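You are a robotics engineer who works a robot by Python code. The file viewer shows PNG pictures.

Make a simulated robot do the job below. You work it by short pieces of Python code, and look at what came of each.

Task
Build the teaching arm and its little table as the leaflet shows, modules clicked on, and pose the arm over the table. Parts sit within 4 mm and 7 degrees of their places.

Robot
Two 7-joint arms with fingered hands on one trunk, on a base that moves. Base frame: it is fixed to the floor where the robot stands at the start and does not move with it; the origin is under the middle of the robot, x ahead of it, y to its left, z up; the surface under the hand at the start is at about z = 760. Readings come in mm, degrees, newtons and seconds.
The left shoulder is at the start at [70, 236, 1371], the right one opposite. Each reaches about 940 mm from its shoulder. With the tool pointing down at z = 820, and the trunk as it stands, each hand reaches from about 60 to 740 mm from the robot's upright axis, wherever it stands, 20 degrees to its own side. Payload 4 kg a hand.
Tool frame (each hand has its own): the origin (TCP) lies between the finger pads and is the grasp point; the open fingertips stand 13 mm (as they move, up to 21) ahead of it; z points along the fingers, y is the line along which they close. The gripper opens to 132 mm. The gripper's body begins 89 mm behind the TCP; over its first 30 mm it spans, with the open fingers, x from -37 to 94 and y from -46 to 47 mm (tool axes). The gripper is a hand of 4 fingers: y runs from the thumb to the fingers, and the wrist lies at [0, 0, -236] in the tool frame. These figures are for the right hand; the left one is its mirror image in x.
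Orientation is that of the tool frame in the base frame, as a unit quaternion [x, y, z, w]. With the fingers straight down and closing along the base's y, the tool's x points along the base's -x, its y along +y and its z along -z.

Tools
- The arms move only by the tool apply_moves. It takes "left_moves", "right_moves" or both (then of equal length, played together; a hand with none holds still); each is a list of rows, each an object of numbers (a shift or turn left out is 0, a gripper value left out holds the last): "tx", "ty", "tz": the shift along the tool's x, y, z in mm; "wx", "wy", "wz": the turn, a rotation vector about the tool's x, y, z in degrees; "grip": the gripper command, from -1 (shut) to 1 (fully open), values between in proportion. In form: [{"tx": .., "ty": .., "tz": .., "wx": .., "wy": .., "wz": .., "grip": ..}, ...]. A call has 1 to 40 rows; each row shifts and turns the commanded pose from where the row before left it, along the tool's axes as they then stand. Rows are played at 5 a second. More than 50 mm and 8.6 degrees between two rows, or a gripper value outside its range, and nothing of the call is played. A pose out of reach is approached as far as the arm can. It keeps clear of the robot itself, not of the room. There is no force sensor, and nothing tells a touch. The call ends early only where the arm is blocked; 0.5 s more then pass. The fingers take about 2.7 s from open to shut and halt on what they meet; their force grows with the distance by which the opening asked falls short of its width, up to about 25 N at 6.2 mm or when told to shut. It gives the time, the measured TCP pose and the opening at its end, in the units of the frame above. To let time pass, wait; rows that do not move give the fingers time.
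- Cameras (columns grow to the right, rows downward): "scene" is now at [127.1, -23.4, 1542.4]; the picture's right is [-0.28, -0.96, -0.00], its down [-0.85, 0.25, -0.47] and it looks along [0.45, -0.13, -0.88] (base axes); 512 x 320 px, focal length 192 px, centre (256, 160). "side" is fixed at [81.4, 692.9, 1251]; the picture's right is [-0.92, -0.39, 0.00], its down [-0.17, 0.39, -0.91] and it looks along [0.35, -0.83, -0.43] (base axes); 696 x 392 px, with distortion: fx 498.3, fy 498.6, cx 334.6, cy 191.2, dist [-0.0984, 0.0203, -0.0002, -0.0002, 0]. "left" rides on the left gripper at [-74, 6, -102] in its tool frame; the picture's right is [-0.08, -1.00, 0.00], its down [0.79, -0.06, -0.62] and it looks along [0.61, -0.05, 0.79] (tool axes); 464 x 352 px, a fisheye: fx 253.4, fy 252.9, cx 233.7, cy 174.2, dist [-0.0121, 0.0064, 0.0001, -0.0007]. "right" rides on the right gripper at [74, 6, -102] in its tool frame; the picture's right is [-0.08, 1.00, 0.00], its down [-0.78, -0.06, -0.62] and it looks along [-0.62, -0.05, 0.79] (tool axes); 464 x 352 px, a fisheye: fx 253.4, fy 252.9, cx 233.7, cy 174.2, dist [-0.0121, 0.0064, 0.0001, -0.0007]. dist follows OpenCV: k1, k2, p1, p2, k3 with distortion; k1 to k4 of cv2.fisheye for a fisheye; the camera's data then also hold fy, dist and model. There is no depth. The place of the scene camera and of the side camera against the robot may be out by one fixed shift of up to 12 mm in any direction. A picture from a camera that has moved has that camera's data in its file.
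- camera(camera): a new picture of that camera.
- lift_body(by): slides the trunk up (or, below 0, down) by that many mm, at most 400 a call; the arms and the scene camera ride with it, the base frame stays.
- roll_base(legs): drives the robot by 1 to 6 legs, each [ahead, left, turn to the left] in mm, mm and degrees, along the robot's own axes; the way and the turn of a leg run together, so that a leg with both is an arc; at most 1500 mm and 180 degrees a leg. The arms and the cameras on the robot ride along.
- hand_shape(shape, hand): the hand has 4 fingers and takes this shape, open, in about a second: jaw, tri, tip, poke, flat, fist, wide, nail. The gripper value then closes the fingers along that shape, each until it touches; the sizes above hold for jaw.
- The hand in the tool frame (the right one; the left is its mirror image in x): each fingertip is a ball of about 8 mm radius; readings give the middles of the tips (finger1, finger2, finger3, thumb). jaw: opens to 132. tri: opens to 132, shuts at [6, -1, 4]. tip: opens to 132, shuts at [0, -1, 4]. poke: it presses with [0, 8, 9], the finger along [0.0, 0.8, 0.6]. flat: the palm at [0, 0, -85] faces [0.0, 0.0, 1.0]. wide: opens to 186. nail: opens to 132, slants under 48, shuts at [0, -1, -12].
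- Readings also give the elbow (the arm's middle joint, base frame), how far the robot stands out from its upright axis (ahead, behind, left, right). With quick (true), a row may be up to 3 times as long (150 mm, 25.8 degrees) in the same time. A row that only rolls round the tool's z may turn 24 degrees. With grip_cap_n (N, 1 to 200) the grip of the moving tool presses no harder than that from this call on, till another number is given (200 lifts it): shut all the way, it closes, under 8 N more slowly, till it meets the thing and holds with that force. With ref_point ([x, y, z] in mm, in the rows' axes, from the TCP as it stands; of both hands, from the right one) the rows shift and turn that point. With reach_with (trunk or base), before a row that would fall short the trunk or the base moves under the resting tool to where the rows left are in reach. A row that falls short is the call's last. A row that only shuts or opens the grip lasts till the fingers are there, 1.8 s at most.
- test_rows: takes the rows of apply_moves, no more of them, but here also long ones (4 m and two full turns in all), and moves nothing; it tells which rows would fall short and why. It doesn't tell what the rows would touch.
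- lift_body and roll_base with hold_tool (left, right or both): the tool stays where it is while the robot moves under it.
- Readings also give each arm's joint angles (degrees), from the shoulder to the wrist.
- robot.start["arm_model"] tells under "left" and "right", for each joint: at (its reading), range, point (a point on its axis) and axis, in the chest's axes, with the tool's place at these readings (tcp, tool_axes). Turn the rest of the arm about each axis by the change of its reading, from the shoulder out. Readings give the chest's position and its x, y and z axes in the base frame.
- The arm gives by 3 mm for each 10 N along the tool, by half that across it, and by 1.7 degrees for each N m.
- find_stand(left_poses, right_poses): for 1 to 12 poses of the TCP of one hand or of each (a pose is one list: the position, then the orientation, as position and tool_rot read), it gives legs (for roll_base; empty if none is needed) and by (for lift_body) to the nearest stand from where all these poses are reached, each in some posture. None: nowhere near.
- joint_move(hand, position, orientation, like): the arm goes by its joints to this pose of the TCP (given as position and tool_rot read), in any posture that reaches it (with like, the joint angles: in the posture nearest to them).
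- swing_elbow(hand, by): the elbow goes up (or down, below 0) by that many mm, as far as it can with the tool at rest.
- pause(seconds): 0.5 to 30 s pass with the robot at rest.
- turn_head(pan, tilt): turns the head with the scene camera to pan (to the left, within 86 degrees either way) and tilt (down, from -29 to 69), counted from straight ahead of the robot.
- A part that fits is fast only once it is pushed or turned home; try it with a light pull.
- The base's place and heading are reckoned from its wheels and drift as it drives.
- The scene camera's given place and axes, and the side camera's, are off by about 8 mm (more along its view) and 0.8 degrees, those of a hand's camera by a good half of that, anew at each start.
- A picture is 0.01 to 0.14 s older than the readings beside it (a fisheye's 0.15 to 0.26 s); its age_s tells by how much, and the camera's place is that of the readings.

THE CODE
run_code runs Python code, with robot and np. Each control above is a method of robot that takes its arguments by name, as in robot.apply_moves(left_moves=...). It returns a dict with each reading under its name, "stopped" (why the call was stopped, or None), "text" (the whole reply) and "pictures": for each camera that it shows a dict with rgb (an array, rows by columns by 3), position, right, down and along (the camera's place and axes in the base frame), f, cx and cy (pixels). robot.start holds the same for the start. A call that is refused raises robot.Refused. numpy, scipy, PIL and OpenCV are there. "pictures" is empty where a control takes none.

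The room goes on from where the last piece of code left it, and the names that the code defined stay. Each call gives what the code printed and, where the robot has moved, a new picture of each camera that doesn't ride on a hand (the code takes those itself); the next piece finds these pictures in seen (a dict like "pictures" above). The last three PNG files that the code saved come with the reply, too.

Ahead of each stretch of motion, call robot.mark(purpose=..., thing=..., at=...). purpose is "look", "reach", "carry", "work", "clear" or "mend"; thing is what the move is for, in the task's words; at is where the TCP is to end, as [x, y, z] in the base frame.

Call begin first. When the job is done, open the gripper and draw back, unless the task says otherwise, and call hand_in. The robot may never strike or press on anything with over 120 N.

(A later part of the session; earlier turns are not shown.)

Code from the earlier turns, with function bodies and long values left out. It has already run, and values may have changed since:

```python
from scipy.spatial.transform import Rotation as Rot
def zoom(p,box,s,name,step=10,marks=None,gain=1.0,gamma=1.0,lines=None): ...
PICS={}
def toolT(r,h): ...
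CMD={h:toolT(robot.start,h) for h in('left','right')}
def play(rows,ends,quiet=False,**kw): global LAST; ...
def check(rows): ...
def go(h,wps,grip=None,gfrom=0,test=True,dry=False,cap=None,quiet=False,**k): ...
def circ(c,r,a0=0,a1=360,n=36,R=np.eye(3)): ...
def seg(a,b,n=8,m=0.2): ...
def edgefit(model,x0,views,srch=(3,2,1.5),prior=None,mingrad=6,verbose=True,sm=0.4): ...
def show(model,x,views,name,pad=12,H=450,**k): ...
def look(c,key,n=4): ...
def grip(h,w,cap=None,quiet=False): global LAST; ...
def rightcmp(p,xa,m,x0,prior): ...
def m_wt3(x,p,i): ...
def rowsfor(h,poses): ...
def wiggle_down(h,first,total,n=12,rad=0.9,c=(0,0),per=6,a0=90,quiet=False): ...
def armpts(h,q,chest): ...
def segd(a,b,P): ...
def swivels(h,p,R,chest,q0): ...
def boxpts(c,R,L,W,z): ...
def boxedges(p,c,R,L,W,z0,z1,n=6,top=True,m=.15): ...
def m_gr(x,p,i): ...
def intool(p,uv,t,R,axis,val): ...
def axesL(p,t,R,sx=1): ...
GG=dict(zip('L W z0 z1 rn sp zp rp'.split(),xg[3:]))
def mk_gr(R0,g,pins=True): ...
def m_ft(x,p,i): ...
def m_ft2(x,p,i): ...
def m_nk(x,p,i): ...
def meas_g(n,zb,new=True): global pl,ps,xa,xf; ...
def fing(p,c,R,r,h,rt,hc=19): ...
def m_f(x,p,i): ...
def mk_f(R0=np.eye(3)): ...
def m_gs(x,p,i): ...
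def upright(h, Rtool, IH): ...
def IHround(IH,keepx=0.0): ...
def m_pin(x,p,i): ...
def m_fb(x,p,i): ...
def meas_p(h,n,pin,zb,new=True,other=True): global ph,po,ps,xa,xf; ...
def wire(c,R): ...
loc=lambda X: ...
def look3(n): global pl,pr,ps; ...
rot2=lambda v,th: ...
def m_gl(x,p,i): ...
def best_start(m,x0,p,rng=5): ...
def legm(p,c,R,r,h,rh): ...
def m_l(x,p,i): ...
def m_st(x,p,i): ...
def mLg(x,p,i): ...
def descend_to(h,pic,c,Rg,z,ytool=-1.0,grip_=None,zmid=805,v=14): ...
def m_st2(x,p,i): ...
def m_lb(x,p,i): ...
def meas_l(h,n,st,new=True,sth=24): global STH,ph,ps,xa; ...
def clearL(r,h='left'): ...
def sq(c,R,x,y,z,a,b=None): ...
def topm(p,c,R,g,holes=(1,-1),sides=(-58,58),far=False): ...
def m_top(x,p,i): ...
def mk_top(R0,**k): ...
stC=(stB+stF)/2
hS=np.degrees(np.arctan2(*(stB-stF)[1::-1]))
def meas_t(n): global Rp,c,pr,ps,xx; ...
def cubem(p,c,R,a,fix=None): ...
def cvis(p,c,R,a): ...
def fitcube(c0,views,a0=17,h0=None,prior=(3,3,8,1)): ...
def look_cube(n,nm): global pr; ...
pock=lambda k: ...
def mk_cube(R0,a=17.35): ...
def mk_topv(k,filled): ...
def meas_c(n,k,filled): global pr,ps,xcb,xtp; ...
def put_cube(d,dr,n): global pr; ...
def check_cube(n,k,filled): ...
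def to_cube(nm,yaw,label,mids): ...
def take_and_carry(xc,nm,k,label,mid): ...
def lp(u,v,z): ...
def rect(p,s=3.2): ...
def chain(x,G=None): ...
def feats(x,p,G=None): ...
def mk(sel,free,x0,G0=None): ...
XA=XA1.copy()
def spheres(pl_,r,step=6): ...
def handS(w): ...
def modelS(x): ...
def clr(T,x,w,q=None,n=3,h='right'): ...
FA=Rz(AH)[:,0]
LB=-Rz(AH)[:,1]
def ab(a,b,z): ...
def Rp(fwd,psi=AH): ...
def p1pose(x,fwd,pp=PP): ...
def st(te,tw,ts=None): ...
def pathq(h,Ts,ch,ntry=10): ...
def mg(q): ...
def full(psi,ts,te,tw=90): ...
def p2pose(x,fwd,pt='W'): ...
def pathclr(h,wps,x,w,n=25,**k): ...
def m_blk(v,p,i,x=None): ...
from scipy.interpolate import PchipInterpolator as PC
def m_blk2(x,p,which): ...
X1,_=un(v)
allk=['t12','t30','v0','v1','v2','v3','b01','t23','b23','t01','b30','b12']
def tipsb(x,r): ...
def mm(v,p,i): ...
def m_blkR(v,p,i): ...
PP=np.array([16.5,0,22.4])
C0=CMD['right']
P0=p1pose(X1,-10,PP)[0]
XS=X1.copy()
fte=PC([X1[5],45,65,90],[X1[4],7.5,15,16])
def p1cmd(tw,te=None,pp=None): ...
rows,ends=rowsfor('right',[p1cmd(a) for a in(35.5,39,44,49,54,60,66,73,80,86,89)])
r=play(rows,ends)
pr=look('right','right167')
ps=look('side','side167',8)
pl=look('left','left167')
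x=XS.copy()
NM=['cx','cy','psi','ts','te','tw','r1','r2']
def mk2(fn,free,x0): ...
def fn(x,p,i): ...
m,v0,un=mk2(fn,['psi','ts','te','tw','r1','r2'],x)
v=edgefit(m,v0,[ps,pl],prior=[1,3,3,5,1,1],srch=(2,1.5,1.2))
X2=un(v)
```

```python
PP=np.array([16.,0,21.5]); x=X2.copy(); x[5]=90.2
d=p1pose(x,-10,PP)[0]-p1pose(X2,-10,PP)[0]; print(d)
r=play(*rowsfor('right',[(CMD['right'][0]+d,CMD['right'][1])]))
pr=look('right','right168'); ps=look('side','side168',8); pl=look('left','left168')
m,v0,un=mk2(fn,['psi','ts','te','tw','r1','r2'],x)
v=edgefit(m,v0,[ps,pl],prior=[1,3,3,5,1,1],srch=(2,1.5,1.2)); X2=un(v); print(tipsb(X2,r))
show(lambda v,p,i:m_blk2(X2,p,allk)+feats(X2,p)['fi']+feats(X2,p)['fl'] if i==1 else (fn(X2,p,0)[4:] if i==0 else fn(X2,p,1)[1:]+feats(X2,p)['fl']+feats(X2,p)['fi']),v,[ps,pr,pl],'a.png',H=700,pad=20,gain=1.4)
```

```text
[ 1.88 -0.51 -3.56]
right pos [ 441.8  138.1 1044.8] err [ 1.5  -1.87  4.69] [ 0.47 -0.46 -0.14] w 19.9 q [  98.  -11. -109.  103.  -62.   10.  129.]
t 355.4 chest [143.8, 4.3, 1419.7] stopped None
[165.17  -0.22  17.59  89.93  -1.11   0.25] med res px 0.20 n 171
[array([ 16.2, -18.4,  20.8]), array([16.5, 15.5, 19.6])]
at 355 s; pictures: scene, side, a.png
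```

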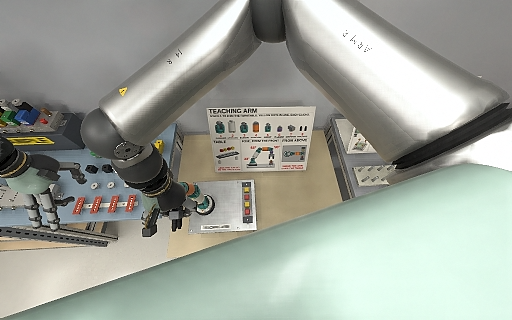

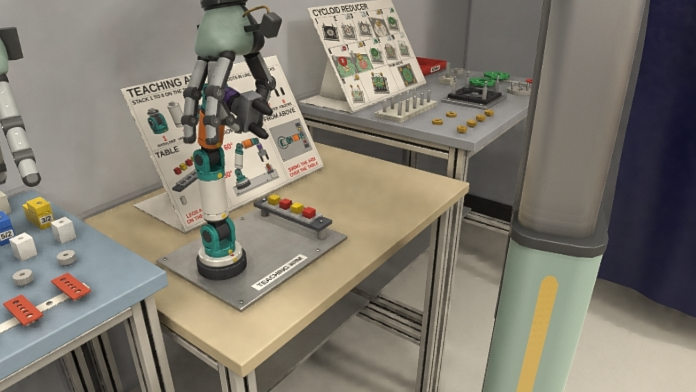

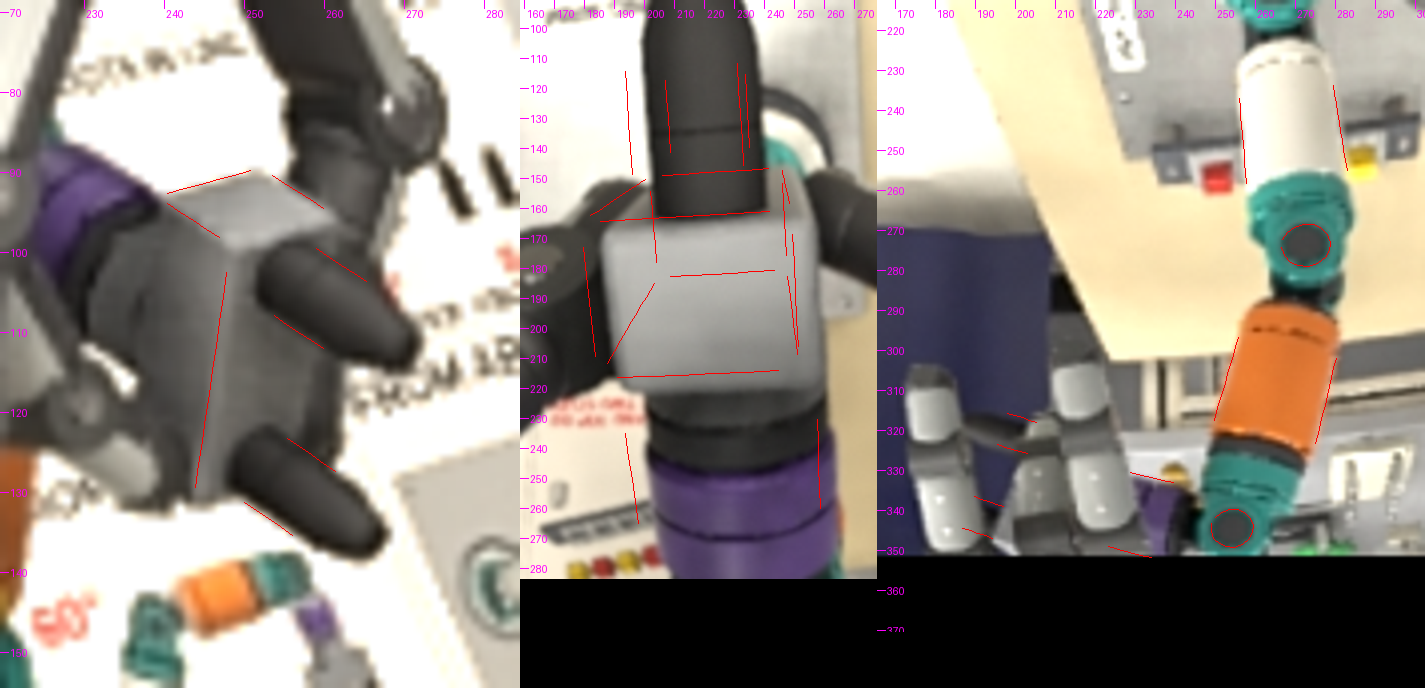

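```python
OFF=LB*1.8+FA*0+[0,0,.5]
T2=p2pose(X2,-10); t0=toolT(r,'right')[0]; ERR=t0-CMD['right'][0]; print(T2[0],t0,ERR)
wps=[(T2[0]+OFF+LB*1.0-np.array([.8,-2.8,3.3]),T2[1])]
for o in pathclr('right',wps,X2,52,7): print(o)
robot.mark(purpose='reach',thing='wrist hinge of the teaching arm, to bend elbow and shoulder',at=[float(v) for v in T2[0].round()])
r=play(*rowsfor('right',[(CMD['right'][0]-LB*1.6,CMD['right'][1])]))
r=grip('right',52)
r=go('right',wps,v=22)
pr=look('right','right169'); ps=look('side','side169',8); pl=look('left','left169')
t,R=toolT(r,'right'); tips=np.array(r['right_fingertips']); c=chain(X2)
for i in(1,3): d=t+R@tips[i]-c['W']-OFF; print('tip rel W a,b,z',d@FA,d@LB,d[2])
show(lambda v,p,i:sum(feats(X2,p).values(),[]) if i else m_blk2(X2,p,allk)+feats(X2,p)['fl'],v,[pr,ps,pl],'a.png',H=900,pad=50,gain=1.3)
```

```text
[ 499.48  118.   1082.42] [ 441.8  138.1 1044.8] [ 1.5  -1.87  4.69]
(np.float64(0.0), array([ 440.,  140., 1040.]), [(10.9, 'thumb', 'block'), (16.7, 'thumb', 'black')])
(np.float64(0.17), array([ 450.,  137., 1047.]), [(11.4, 'thumb', 'block'), (13.7, 'thumb', 'flange')])
(np.float64(0.33), array([ 460.,  134., 1053.]), [(10.3, 'thumb', 'flange'), (16.2, 'thumb', 'block')])
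(np.float64(0.5), array([ 470.,  132., 1060.]), [(9.2, 'thumb', 'flange'), (18.7, 'finger', 'flange')])
(np.float64(0.67), array([ 480.,  129., 1066.]), [(7.8, 'thumb', 'flange'), (12.0, 'thumb', 'fore')])
(np.float64(0.83), array([ 490.,  126., 1073.]), [(6.6, 'thumb', 'fore'), (9.3, 'thumb', 'flange')])
(np.float64(1.0), array([ 499.,  124., 1080.]), [(4.3, 'thumb', 'fore'), (14.7, 'finger', 'fore')])
right pos [ 439.6  136.6 1043.9] err [-0.29 -1.82  3.79] [ 0.59 -0.47 -0.15] w 19.9 q [  98.  -10. -109.  104.  -62.   10.  129.]
t 355.8 chest [143.7, 4.5, 1419.7] stopped None
right pos [ 440.1  137.3 1043.3] err [ 0.21 -1.12  3.19] [ 0.49 -0.34 -0.14] w 52.3 q [  98.  -10. -109.  104.  -62.   10.  129.]
t 357.7 chest [143.8, 4.5, 1419.6] stopped None
[[23.3, 102.7, -12.0], [-0.4, 33.6, 6.0], [-23.2, 102.4, -11.9], [-0.4, -35.2, 3.0]]
right pos [ 499.7  120.5 1082.3] err [ 0.3  -3.    2.68] [ 0.49 -0.34 -0.21] w 52.1 q [ 103.   -6. -108.  100.  -63.   17.  122.]
t 359.6 chest [144.0, 2.8, 1422.2] stopped None
tip rel W a,b,z 0.1961541884354307 34.33181397980309 -1.8383938522079006
tip rel W a,b,z -0.14632475687929714 -34.494830514639624 0.44540031706787886
at 360 s; pictures: scene, side, a.png
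```

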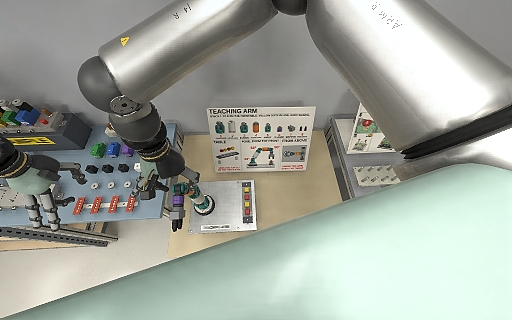

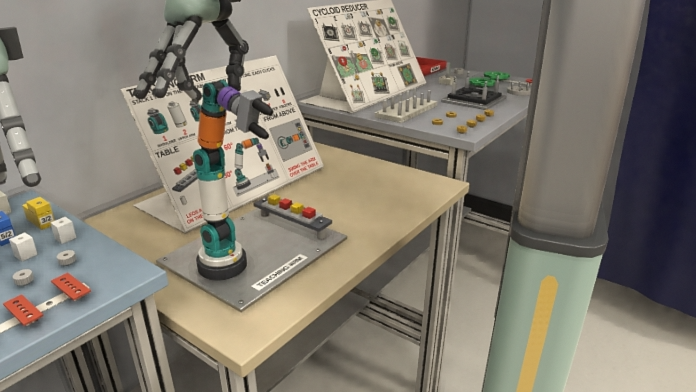

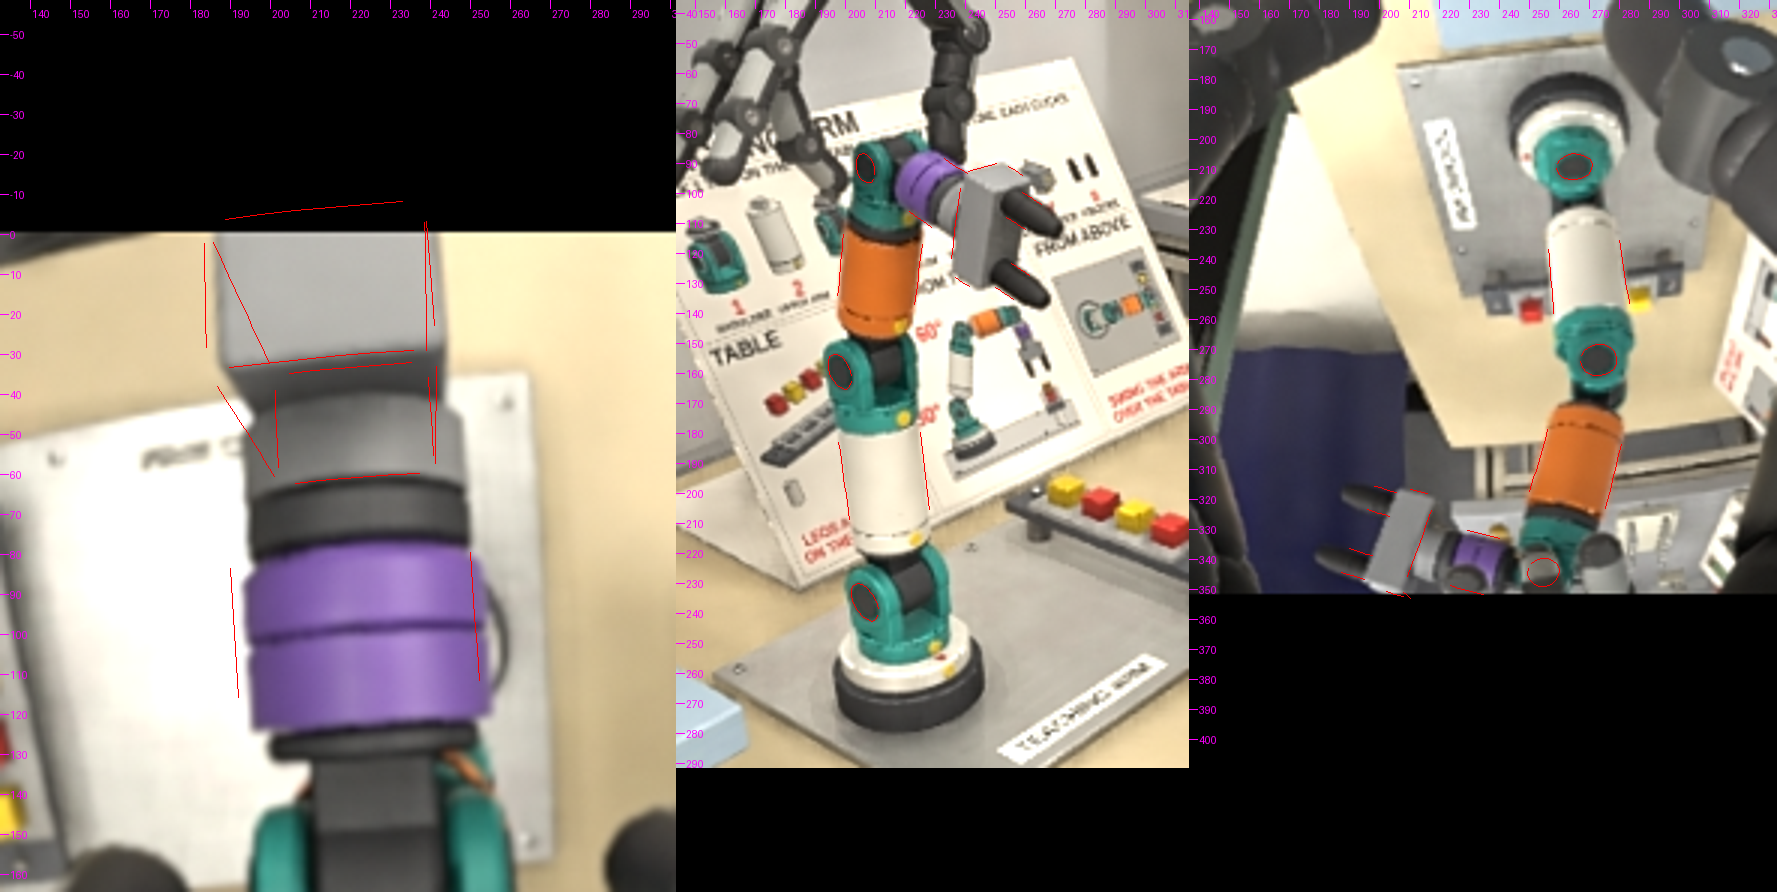

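```python
def fn2(x,p,i):
    F=feats(x,p)
    if i==0: return F['ds']+F['de']+F['dw']+F['up']+F['fo']+F['fi']+F['fl']+F['bl']
    return F['ds']+F['de']+F['up']+F['fo']+F['fi']+F['bl']
m,v0,un=mk2(fn2,['psi','ts','te','tw','r1','r2'],X2)
v=edgefit(m,v0,[ps,pl],prior=[1,3,3,5,3,3],srch=(2,1.5,1.2)); X3=un(v)
robot.mark(purpose='work',thing='bend elbow and shoulder of the teaching arm and swing it over the table',at=[485,-63,957])
r=grip('right',0,cap=7)
pr=look('right','right170')
t,R=toolT(r,'right'); tips=np.array(r['right_fingertips']); c=chain(X3)
for i in(1,3): d=t+R@tips[i]-c['W']-OFF; print('tip rel W a,b,z',d@FA,d@LB,d[2])
zoom(pr,(130,80,330,260),5,'a.png',gain=1.3)
```

```text
[165.32  -0.06  17.47  89.45  -1.27   0.11] med res px 0.20 n 223
right pos [ 499.8  120.5 1082.1] err [ 0.4  -3.    2.48] [ 0.49 -0.34 -0.21] w 24.7 q [ 103.   -6. -108.  100.  -63.   17.  122.]
t 361.1 chest [144.1, 2.8, 1422.2] stopped None
[[23.1, 99.4, -10.0], [-0.2, 19.9, 5.5], [-22.9, 99.9, -9.2], [0.8, -23.0, 4.1]]
tip rel W a,b,z -0.18018024669260232 20.744369768317032 -1.6261006292743332
tip rel W a,b,z 0.6717381173149819 -22.166776630153898 -0.4957246431254134
at 361 s; pictures: scene, side, a.png
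```

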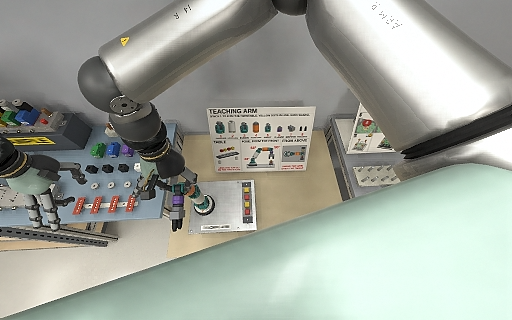

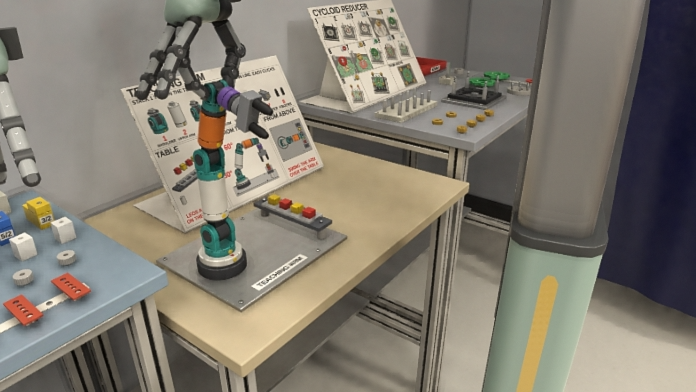

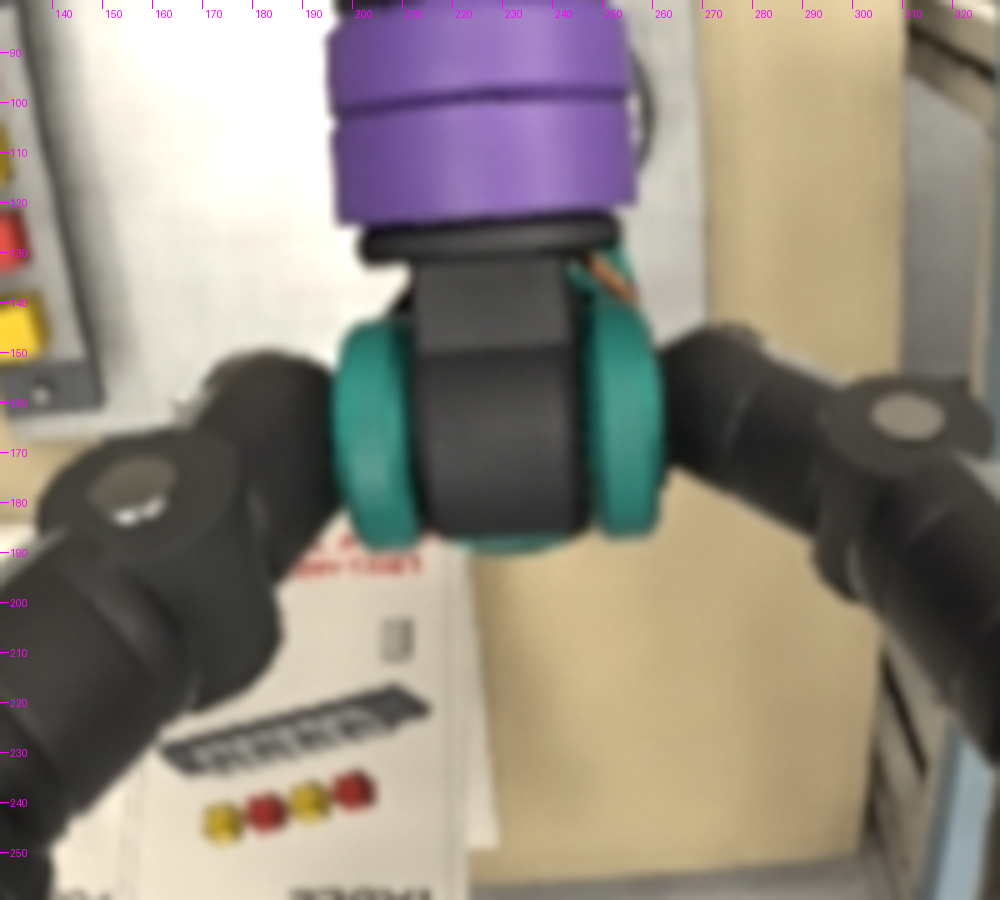

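```python
PT2=np.array([.3,-1.5,4.8])
def p2T(x,f):
    R=Rp(f,x[2]); return chain(x)['W']-R@PT2,R
Rc0=CMD['right'][1]; K=CMD['right'][0]-p2T(X3,-10)[0]; dR=p2T(X3,-10)[1].T@Rc0; print(K,np.degrees(Rot.from_matrix(dR).as_rotvec()))
def p2cmd(psi,ts,te,f,bz=0,K_=None):
    x=X3.copy(); x[2:5]=psi,ts,te; T=p2T(x,f); return (T[0]+(K if K_ is None else K_)-[0,0,bz],T[1]@dR)
p0=X3[2]
seq=[(p0,0,20,-10,.7),(p0,0,25,-9.5,1.5),(p0,0,31,-9,2),(p0+2,0,37,-8,2),(p0+7,0,42,-7,2),(p0+14,0,46,-6,2),(p0+21,0,48.5,-5.5,2),(p0+27,0,49.7,-5,2),(p0+30,0,50,-5,2)]
rows,ends=rowsfor('right',[p2cmd(*s) for s in seq]); print(check(rows))
r=play(rows,ends); print(r['right_fingertips'])
pr=look('right','right171'); ps=look('side','side171',8); pl=look('left','left171')
x=X3.copy(); x[2:5]=seq[-1][:3]
show(lambda v,p,i:sum(feats(x,p).values(),[]),v,[ps,pl],'a.png',H=900,pad=30,gain=1.3)
zoom(pr,(130,40,330,260),4,'b.png',gain=1.3)
```

```text
[-0.36  4.12 -3.02] [-0.03  0.    0.15]
every row is in reach
right pos [ 446.6   90.  1044.9] err [-0.62 -2.52  2.45] [ 0.36 -0.45 -0.12] w 24.6 q [ 104.  -10. -113.  111.  -60.    8.  104.]
t 363.3 chest [143.7, 2.8, 1421.8] stopped None
[[23.1, 77.5, 4.6], [-0.2, 19.9, 5.5], [-22.7, 84.4, 2.2], [0.4, -21.9, 4.8]]
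at 363 s; pictures: scene, side, a.png, b.png
```

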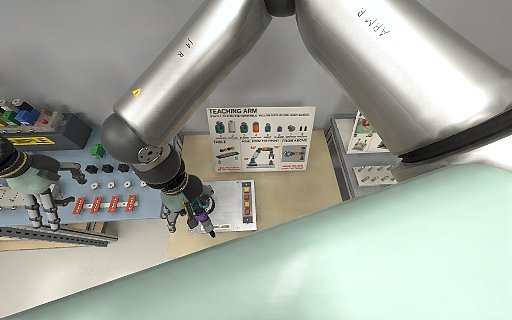

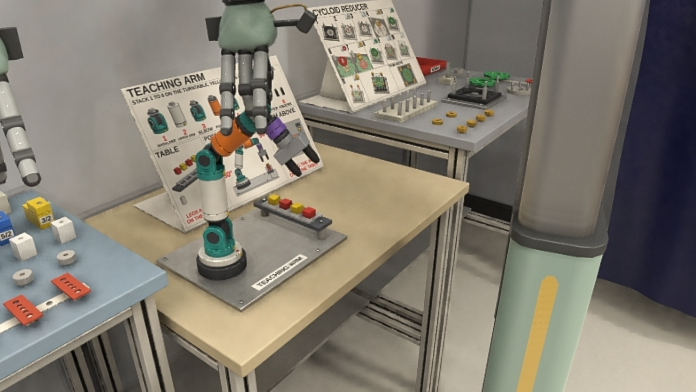

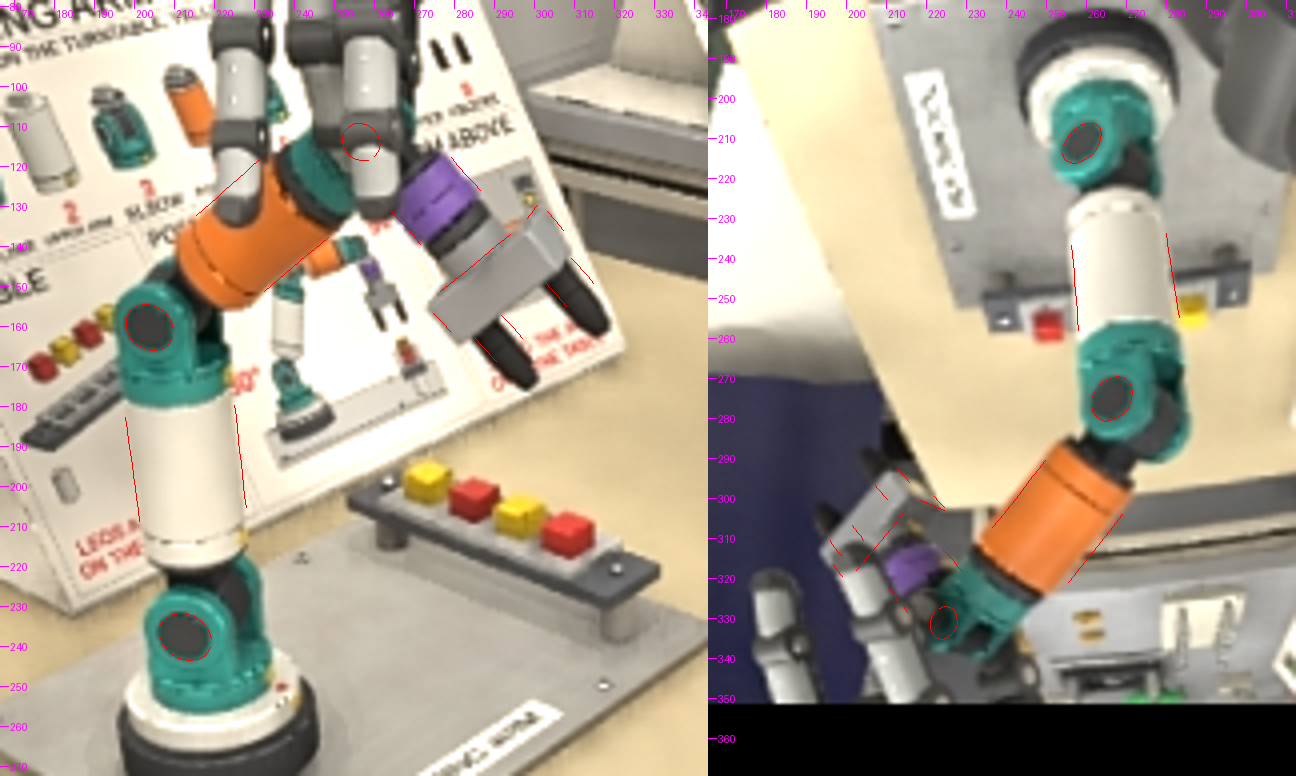

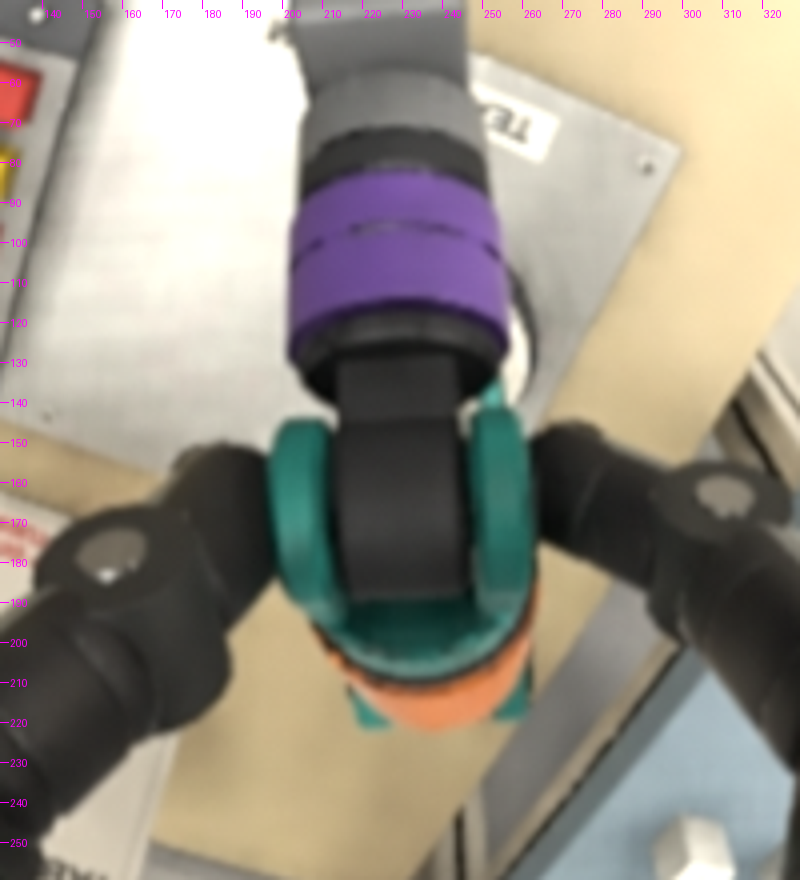

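```python
def fn3(x,p,i):
    F=feats(x,p)
    if i==0: return F['ds']+F['de']+F['up']+F['fo']+F['fi']+F['fl']+F['bl']
    return F['ds']+F['de']+F['up']+F['fo']
m,v0,un=mk2(fn3,['psi','ts','te','tw','r1'],x)
v=edgefit(m,v0,[ps,pl],prior=[3,3,3,3,1],srch=(2,1.5,1.2)); X4=un(v)
seq=[(p0+31.5,1.5,50.7,-5,2),(p0+33,3.2,51.4,-4.6,2)]
r=play(*rowsfor('right',[p2cmd(*s) for s in seq]),grip_cap_n=4.5); print(r['right_fingertips'])
pr=look('right','right172'); ps=look('side','side172',8); pl=look('left','left172')
x=X4.copy(); x[2:5]=seq[-1][:3]
m,v0,un=mk2(fn3,['psi','ts','te','tw','r1'],x)
v=edgefit(m,v0,[ps,pl],prior=[3,3,3,3,1],srch=(2.5,1.5,1.2)); X5=un(v)
show(lambda v,p,i:sum(feats(X5,p).values(),[]),v,[ps,pl],'a.png',H=900,pad=30,gain=1.3)
zoom(pr,(130,40,330,260),4,'b.png',gain=1.3)
```

```text
[193.72   0.25  50.31  89.5   -1.27] med res px 0.18 n 181
right pos [ 438.8   82.8 1036.8] err [ 2.68 -1.31  1.74] [ 0.34 -0.6  -0.32] w 24.3 q [ 104.  -10. -114.  114.  -60.    6.  103.]
t 364.2 chest [146.5, 4.8, 1422.1] stopped None
[[23.0, 80.3, 3.3], [0.2, 20.4, 5.5], [-22.6, 88.1, 0.0], [0.4, -21.9, 4.8]]
[197.68   0.02  57.23  80.71  -1.25] med res px 0.23 n 159
at 364 s; pictures: scene, side, a.png, b.png
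```

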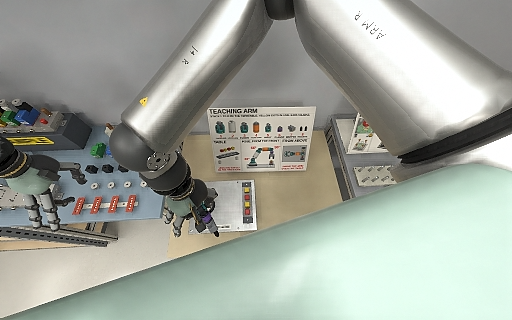

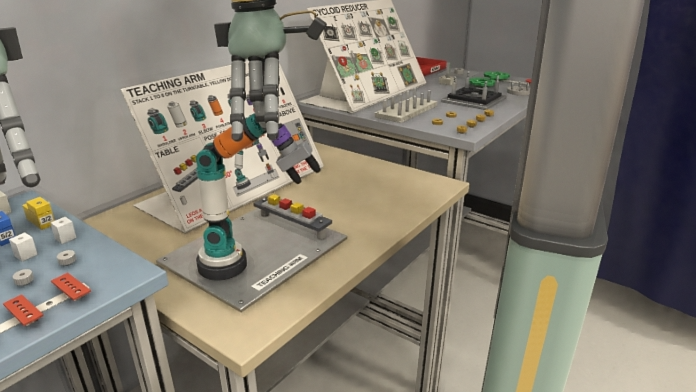

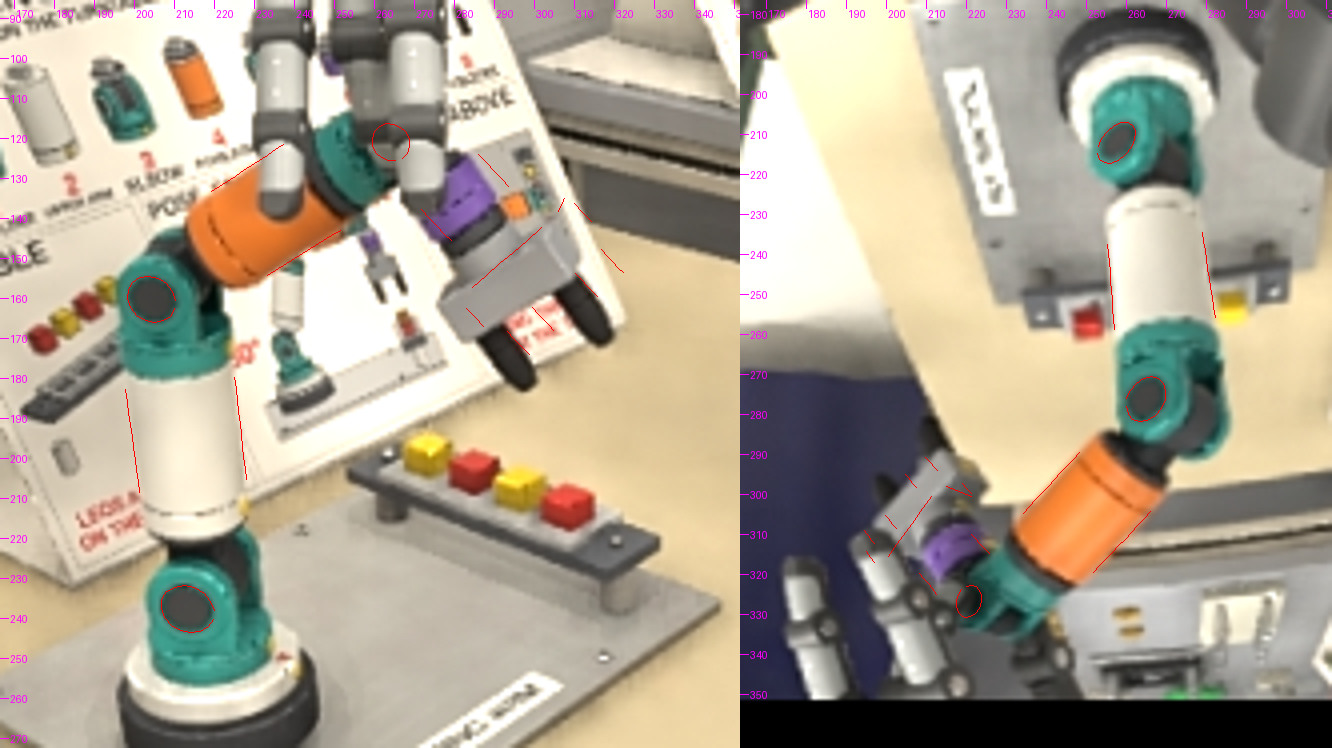

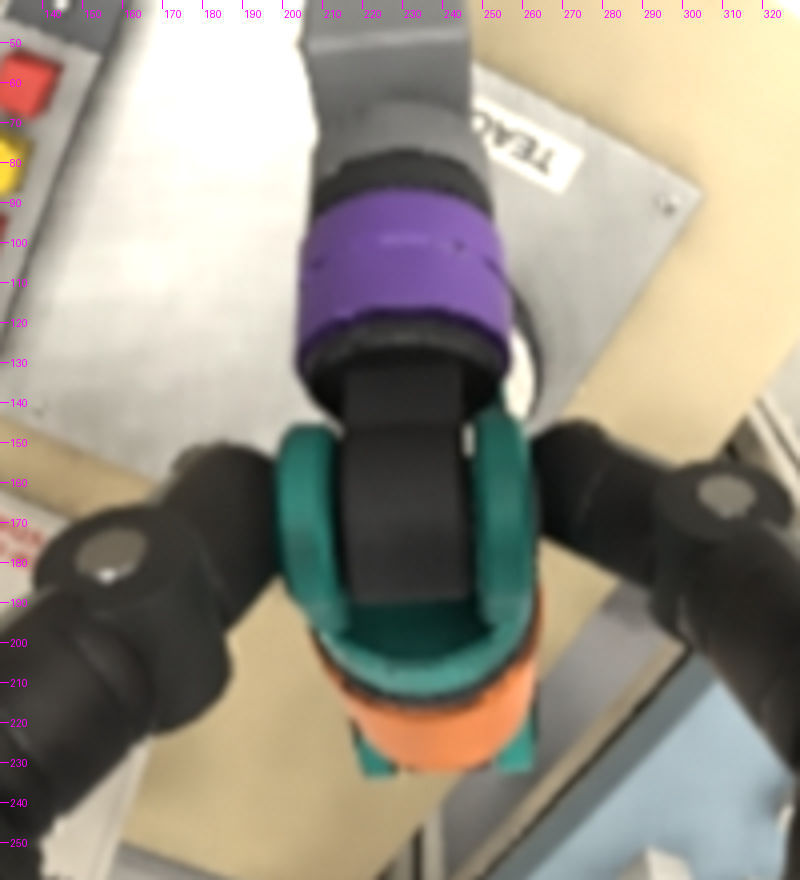

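```python
x=X5.copy(); x[5]=89.5
m,v0,un=mk2(fn3,['psi','ts','te','tw','r1'],x)
v=edgefit(m,v0,[ps,pl],prior=[3,3,3,3,1],srch=(2,1.5,1.2)); X5=un(v)
def tipsW(x,r,pt='W',Rn='R2'):
    c=chain(x); t,R=toolT(r,'right'); tips=np.array(r['right_fingertips']); return [(c[Rn].T@(t+R@tips[i]-c[pt])).round(1) for i in(1,3)]
print(tipsW(X3,PICS['right170']['rd']),tipsW(X4,PICS['right171']['rd']),tipsW(X5,r),sep='\n')
print('cmd pinch in forearm frame',chain(X5)['R2'].T@(CMD['right'][0]+CMD['right'][1]@PT2-chain(X5)['W']))
for k,xx in(('right170',X3),('right171',X4)): pass
show(lambda v,p,i:sum(feats(X5,p).values(),[]),v,[ps,pl],'a.png',H=900,pad=30,gain=1.3)
print(stC,hS, np.degrees(np.arctan2(stC[1]-XA[1],stC[0]-XA[0]))%360,np.hypot(stC[1]-XA[1],stC[0]-XA[0]))
```

```text
[197.61   0.07  57.05  89.53  -1.27] med res px 0.20 n 177
[array([  0.1, -22.5,  -1.2]), array([ 0.7, 20.4,  0.2])]
[array([  1.4, -20.8,  -2.1]), array([ 0.7, 21. , -2. ])]
[array([  0.8, -22.7,   1.1]), array([ 0.2, 19.6,  1.4])]
cmd pinch in forearm frame [ 2.85 -2.8   2.37]
[484.98 -62.15 767.5 ] -14.849061648734587 255.03097163421194 177.85938714191585
at 364 s; pictures: a.png
```

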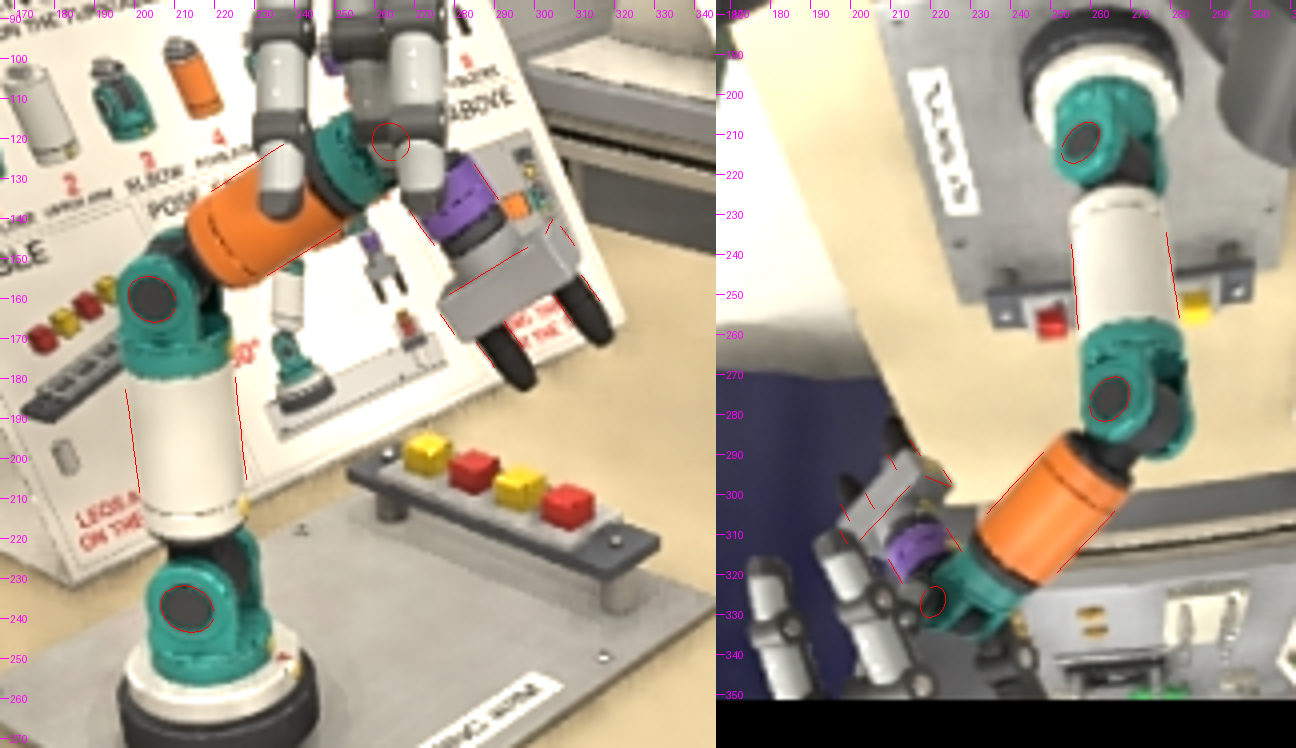

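```python
def p2c(psi,te,f,err,rad=0.):
    x=X5.copy(); x[2]=psi; x[4]=te; T=p2T(x,f); return (T[0]+np.array([.45,1.5,.5])+chain(x)['R2'][:,2]*rad-np.array(err),T[1]@dR)
E0=np.array([1.5,-1.8,2.2]); E1=np.array([1.5,-1.5,2.6])
psis=[201,207.5,215,222.5,230,237.5,244.5,250.5,254,255]
poses=[p2c(a,57.2+(a-198)/57*2.6,-4.6*(255-a)/57,E0+(E1-E0)*(a-198)/57,0.2) for a in psis]
print('step0',poses[0][0]-CMD['right'][0])
rows,ends=rowsfor('right',poses); print(check(rows))
r=play(rows,ends,grip_cap_n=6); print(r['right_fingertips'])
pr=look('right','right173'); ps=look('side','side173',8); pl=look('left','left173')
x=X5.copy(); x[2]=254; x[4]=59.8
show(lambda v,p,i:sum(feats(x,p).values(),[]),v,[ps,pl],'a.png',H=900,pad=30,gain=1.3)
zoom(pr,(80,0,380,260),4,'b.png',gain=1.2)
```

```text
step0 [ 4.49 -3.81 -0.98]
every row is in reach
right pos [ 503.1   16.7 1031. ] err [ 0.03 -1.76  1.42] [ 0.27 -0.39 -0.12] w 24.4 q [ 111.   -1. -126.  118.  -49.    3.   39.]
t 366.5 chest [145.5, 3.6, 1421.0] stopped None
[[23.2, 78.4, 2.5], [0.2, 20.4, 5.5], [-23.2, 84.3, 1.9], [0.4, -21.9, 4.8]]
at 367 s; pictures: scene, side, a.png, b.png
```

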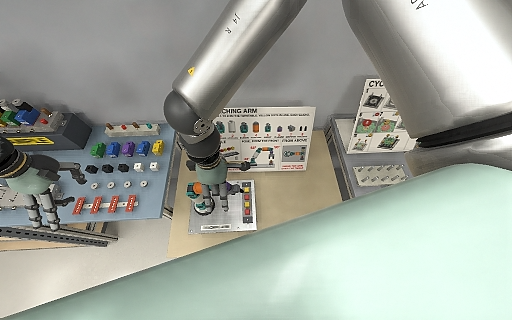

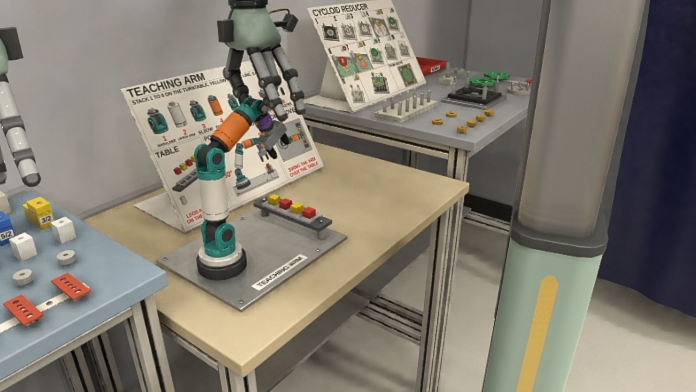

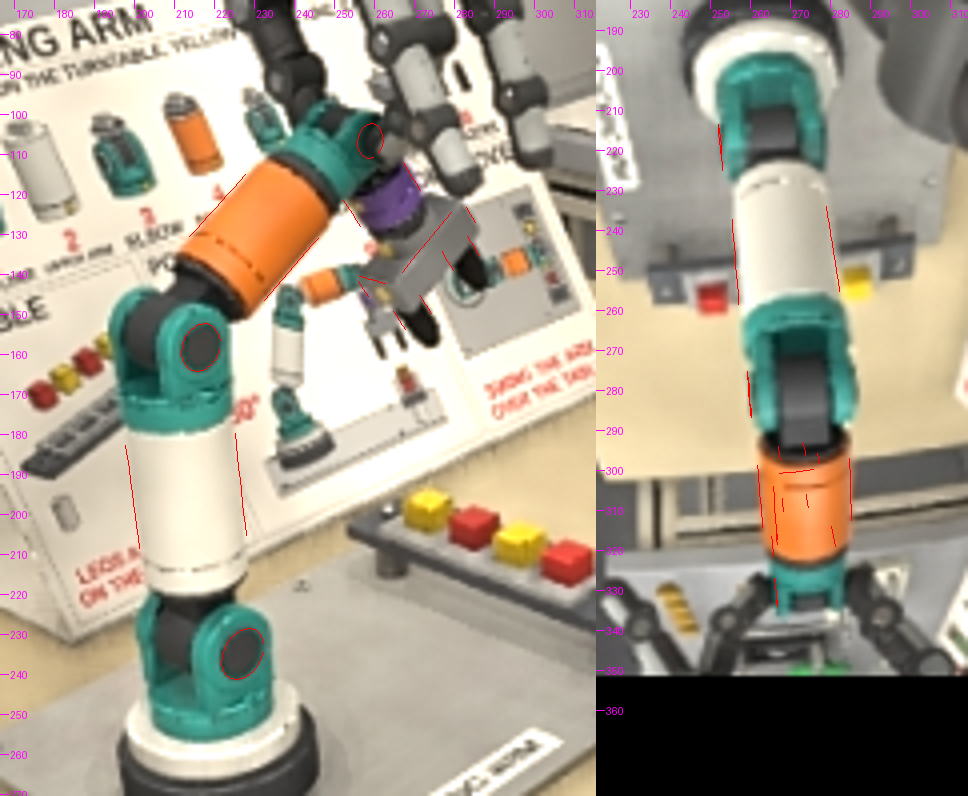

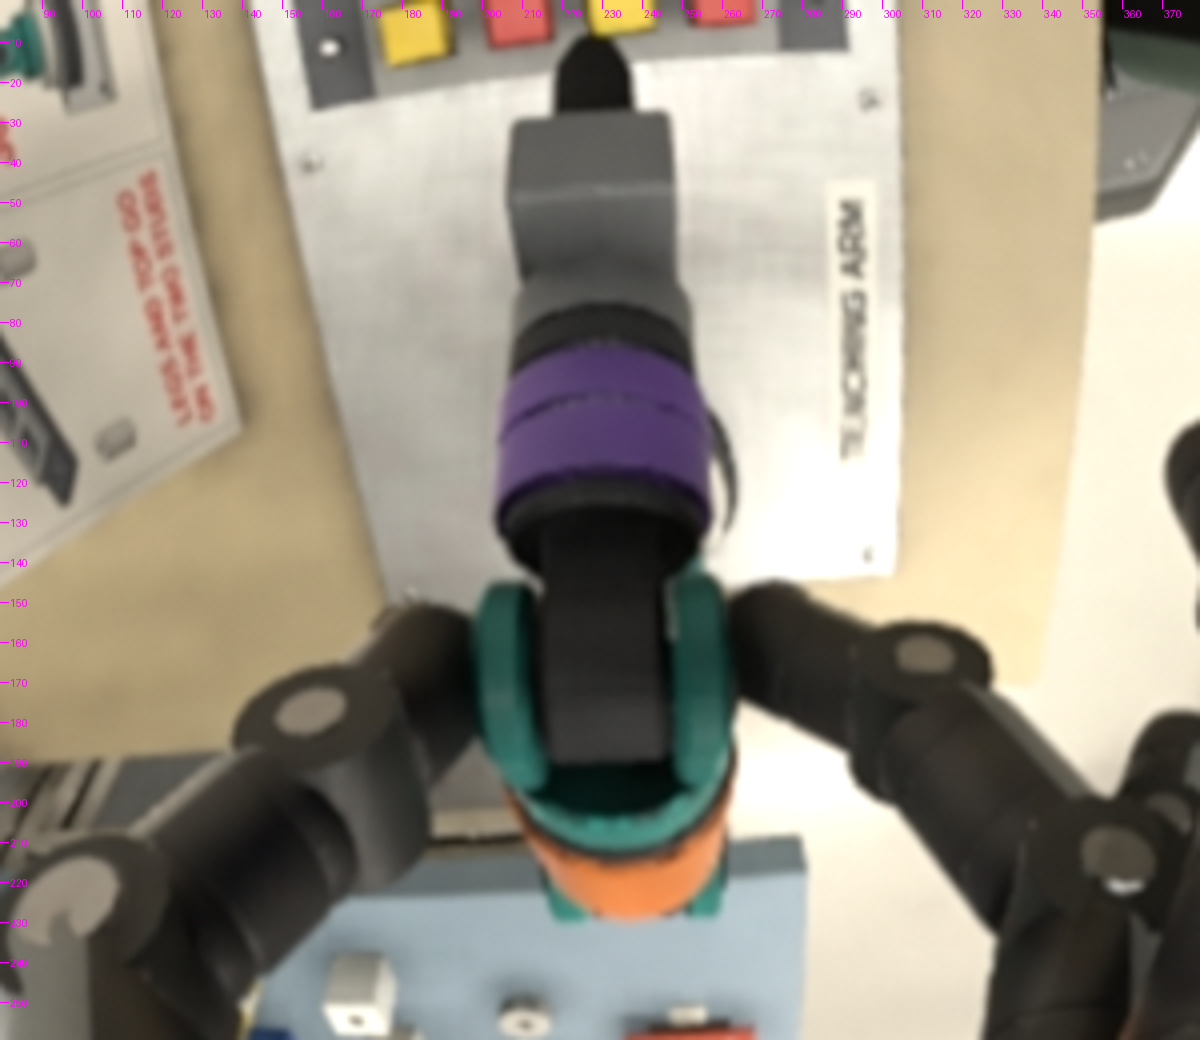

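```python
def fn4(x,p,i):
    F=feats(x,p)
    if i==0: return F['ds']+F['de']+F['dw']+F['up']+F['fo']+F['fi']+F['fl']+F['bl']
    return F['up']+F['fo']
m,v0,un=mk2(fn4,['psi','ts','te','tw','r1'],x)
v=edgefit(m,v0,[ps,pl],prior=[3,3,3,3,2],srch=(2,1.5,1.2)); X6=un(v)
m,v0,un=mk2(fn4,['cx','cy','psi','ts','te','tw','r1'],X6)
v=edgefit(m,v0,[ps,pl],prior=[2,2,3,3,3,3,2],srch=(1.5,1.2))
print(tipsW(X6,r))
print([pock(k) for k in range(4)])
def m_tab(v,p,i): 
    return []
show(lambda v,p,i:(sum(feats(X6,p).values(),[]) if i<2 else m_blk2(X6,p,['v2','v3','t23','b23'])+feats(X6,p)['fl']+feats(X6,p)['fi']+[circ(np.r_[pock(k)[:2],817],6) for k in range(4)]),v,[ps,pl,pr],'a.png',H=800,pad=20,gain=1.3)
```

```text
[253.85   0.24  59.54  89.51  -1.1 ] med res px 0.20 n 159
[531.92 109.12 253.2    0.44  59.33  90.04  -0.92] med res px 0.20 n 165
[array([  0.9, -21.2,  -1.5]), array([-0.1, 21.1, -1.4])]
[array([441.48, -50.62, 799.25]), array([470.48, -58.31, 799.25]), array([499.47, -65.99, 799.25]), array([528.47, -73.68, 799.25])]
at 367 s; pictures: a.png
```

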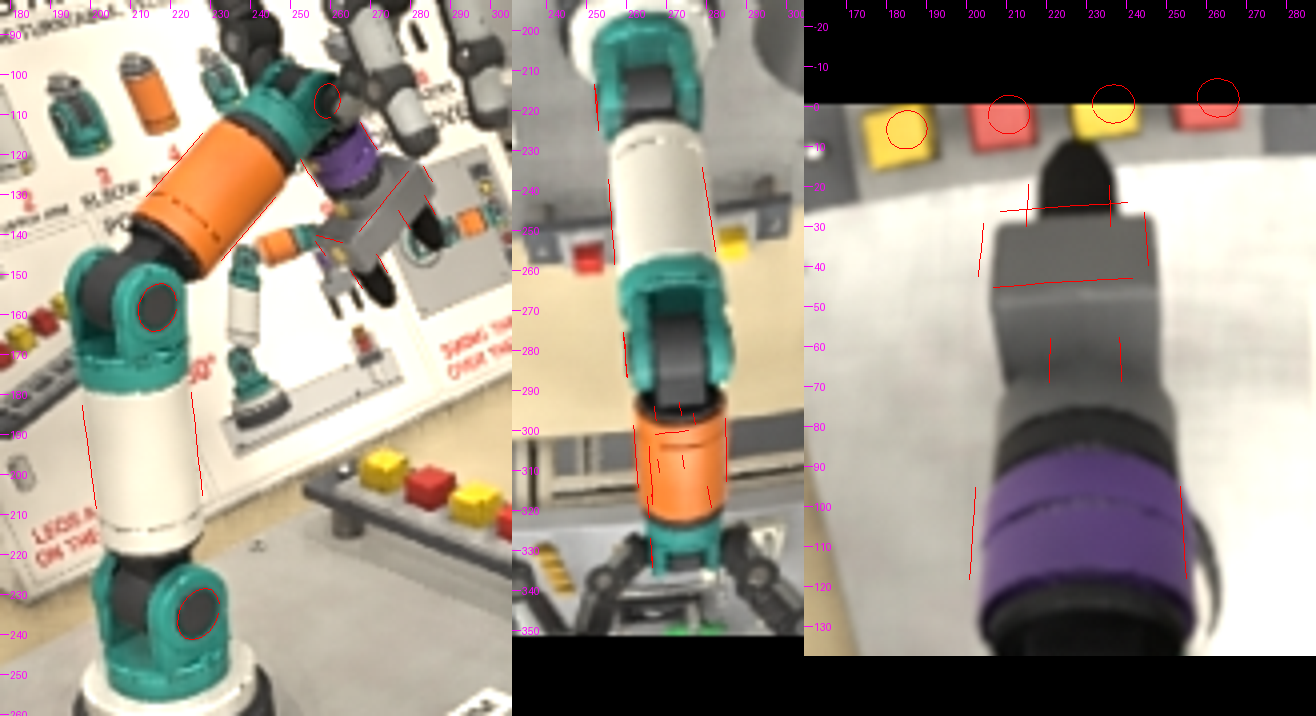

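```python
x=X6.copy(); x[2]+=1.7; x[4]+=.6
d=chain(x)['W']-chain(X6)['W']; print(d)
r=play(*rowsfor('right',[(CMD['right'][0]+d,CMD['right'][1])]))
pr=look('right','right174'); ps=look('side','side174',8); pl=look('left','left174')
m,v0,un=mk2(fn4,['psi','ts','te','tw','r1'],x)
v=edgefit(m,v0,[ps,pl],prior=[3,3,3,3,2],srch=(2,1.5,1.2)); X7=un(v)
m,v0,un=mk2(fn4,['cx','cy','psi','ts','te','tw','r1'],X7)
v=edgefit(m,v0,[ps,pl],prior=[2,2,3,3,3,3,2],srch=(1.5,1.2))
print(tipsW(X7,r))
show(lambda v,p,i:(sum(feats(X7,p).values(),[]) if i<2 else m_blk2(X7,p,['v2','v3','t23','b23'])+feats(X7,p)['fl']+feats(X7,p)['fi']+[circ(np.r_[pock(k)[:2],817],6) for k in range(4)]),v,[ps,pl,pr],'a.png',H=800,pad=20,gain=1.3)
```

```text
[ 2.67 -1.34 -1.03]
right pos [ 505.1   14.2 1030.9] err [-0.64 -2.92  2.35] [ 0.29 -0.23 -0.21] w 24.4 q [ 111.   -1. -126.  118.  -49.    3.   39.]
t 367.0 chest [145.3, 3.6, 1421.0] stopped None
[254.39   0.12  59.68  90.31  -0.8 ] med res px 0.20 n 163
[531.19 109.79 254.19   0.3   59.42  90.56  -0.63] med res px 0.19 n 164
[array([  1.9, -19.6,   0.1]), array([ 1.2, 22.7,  0.6])]
at 367 s; pictures: scene, side, a.png
```

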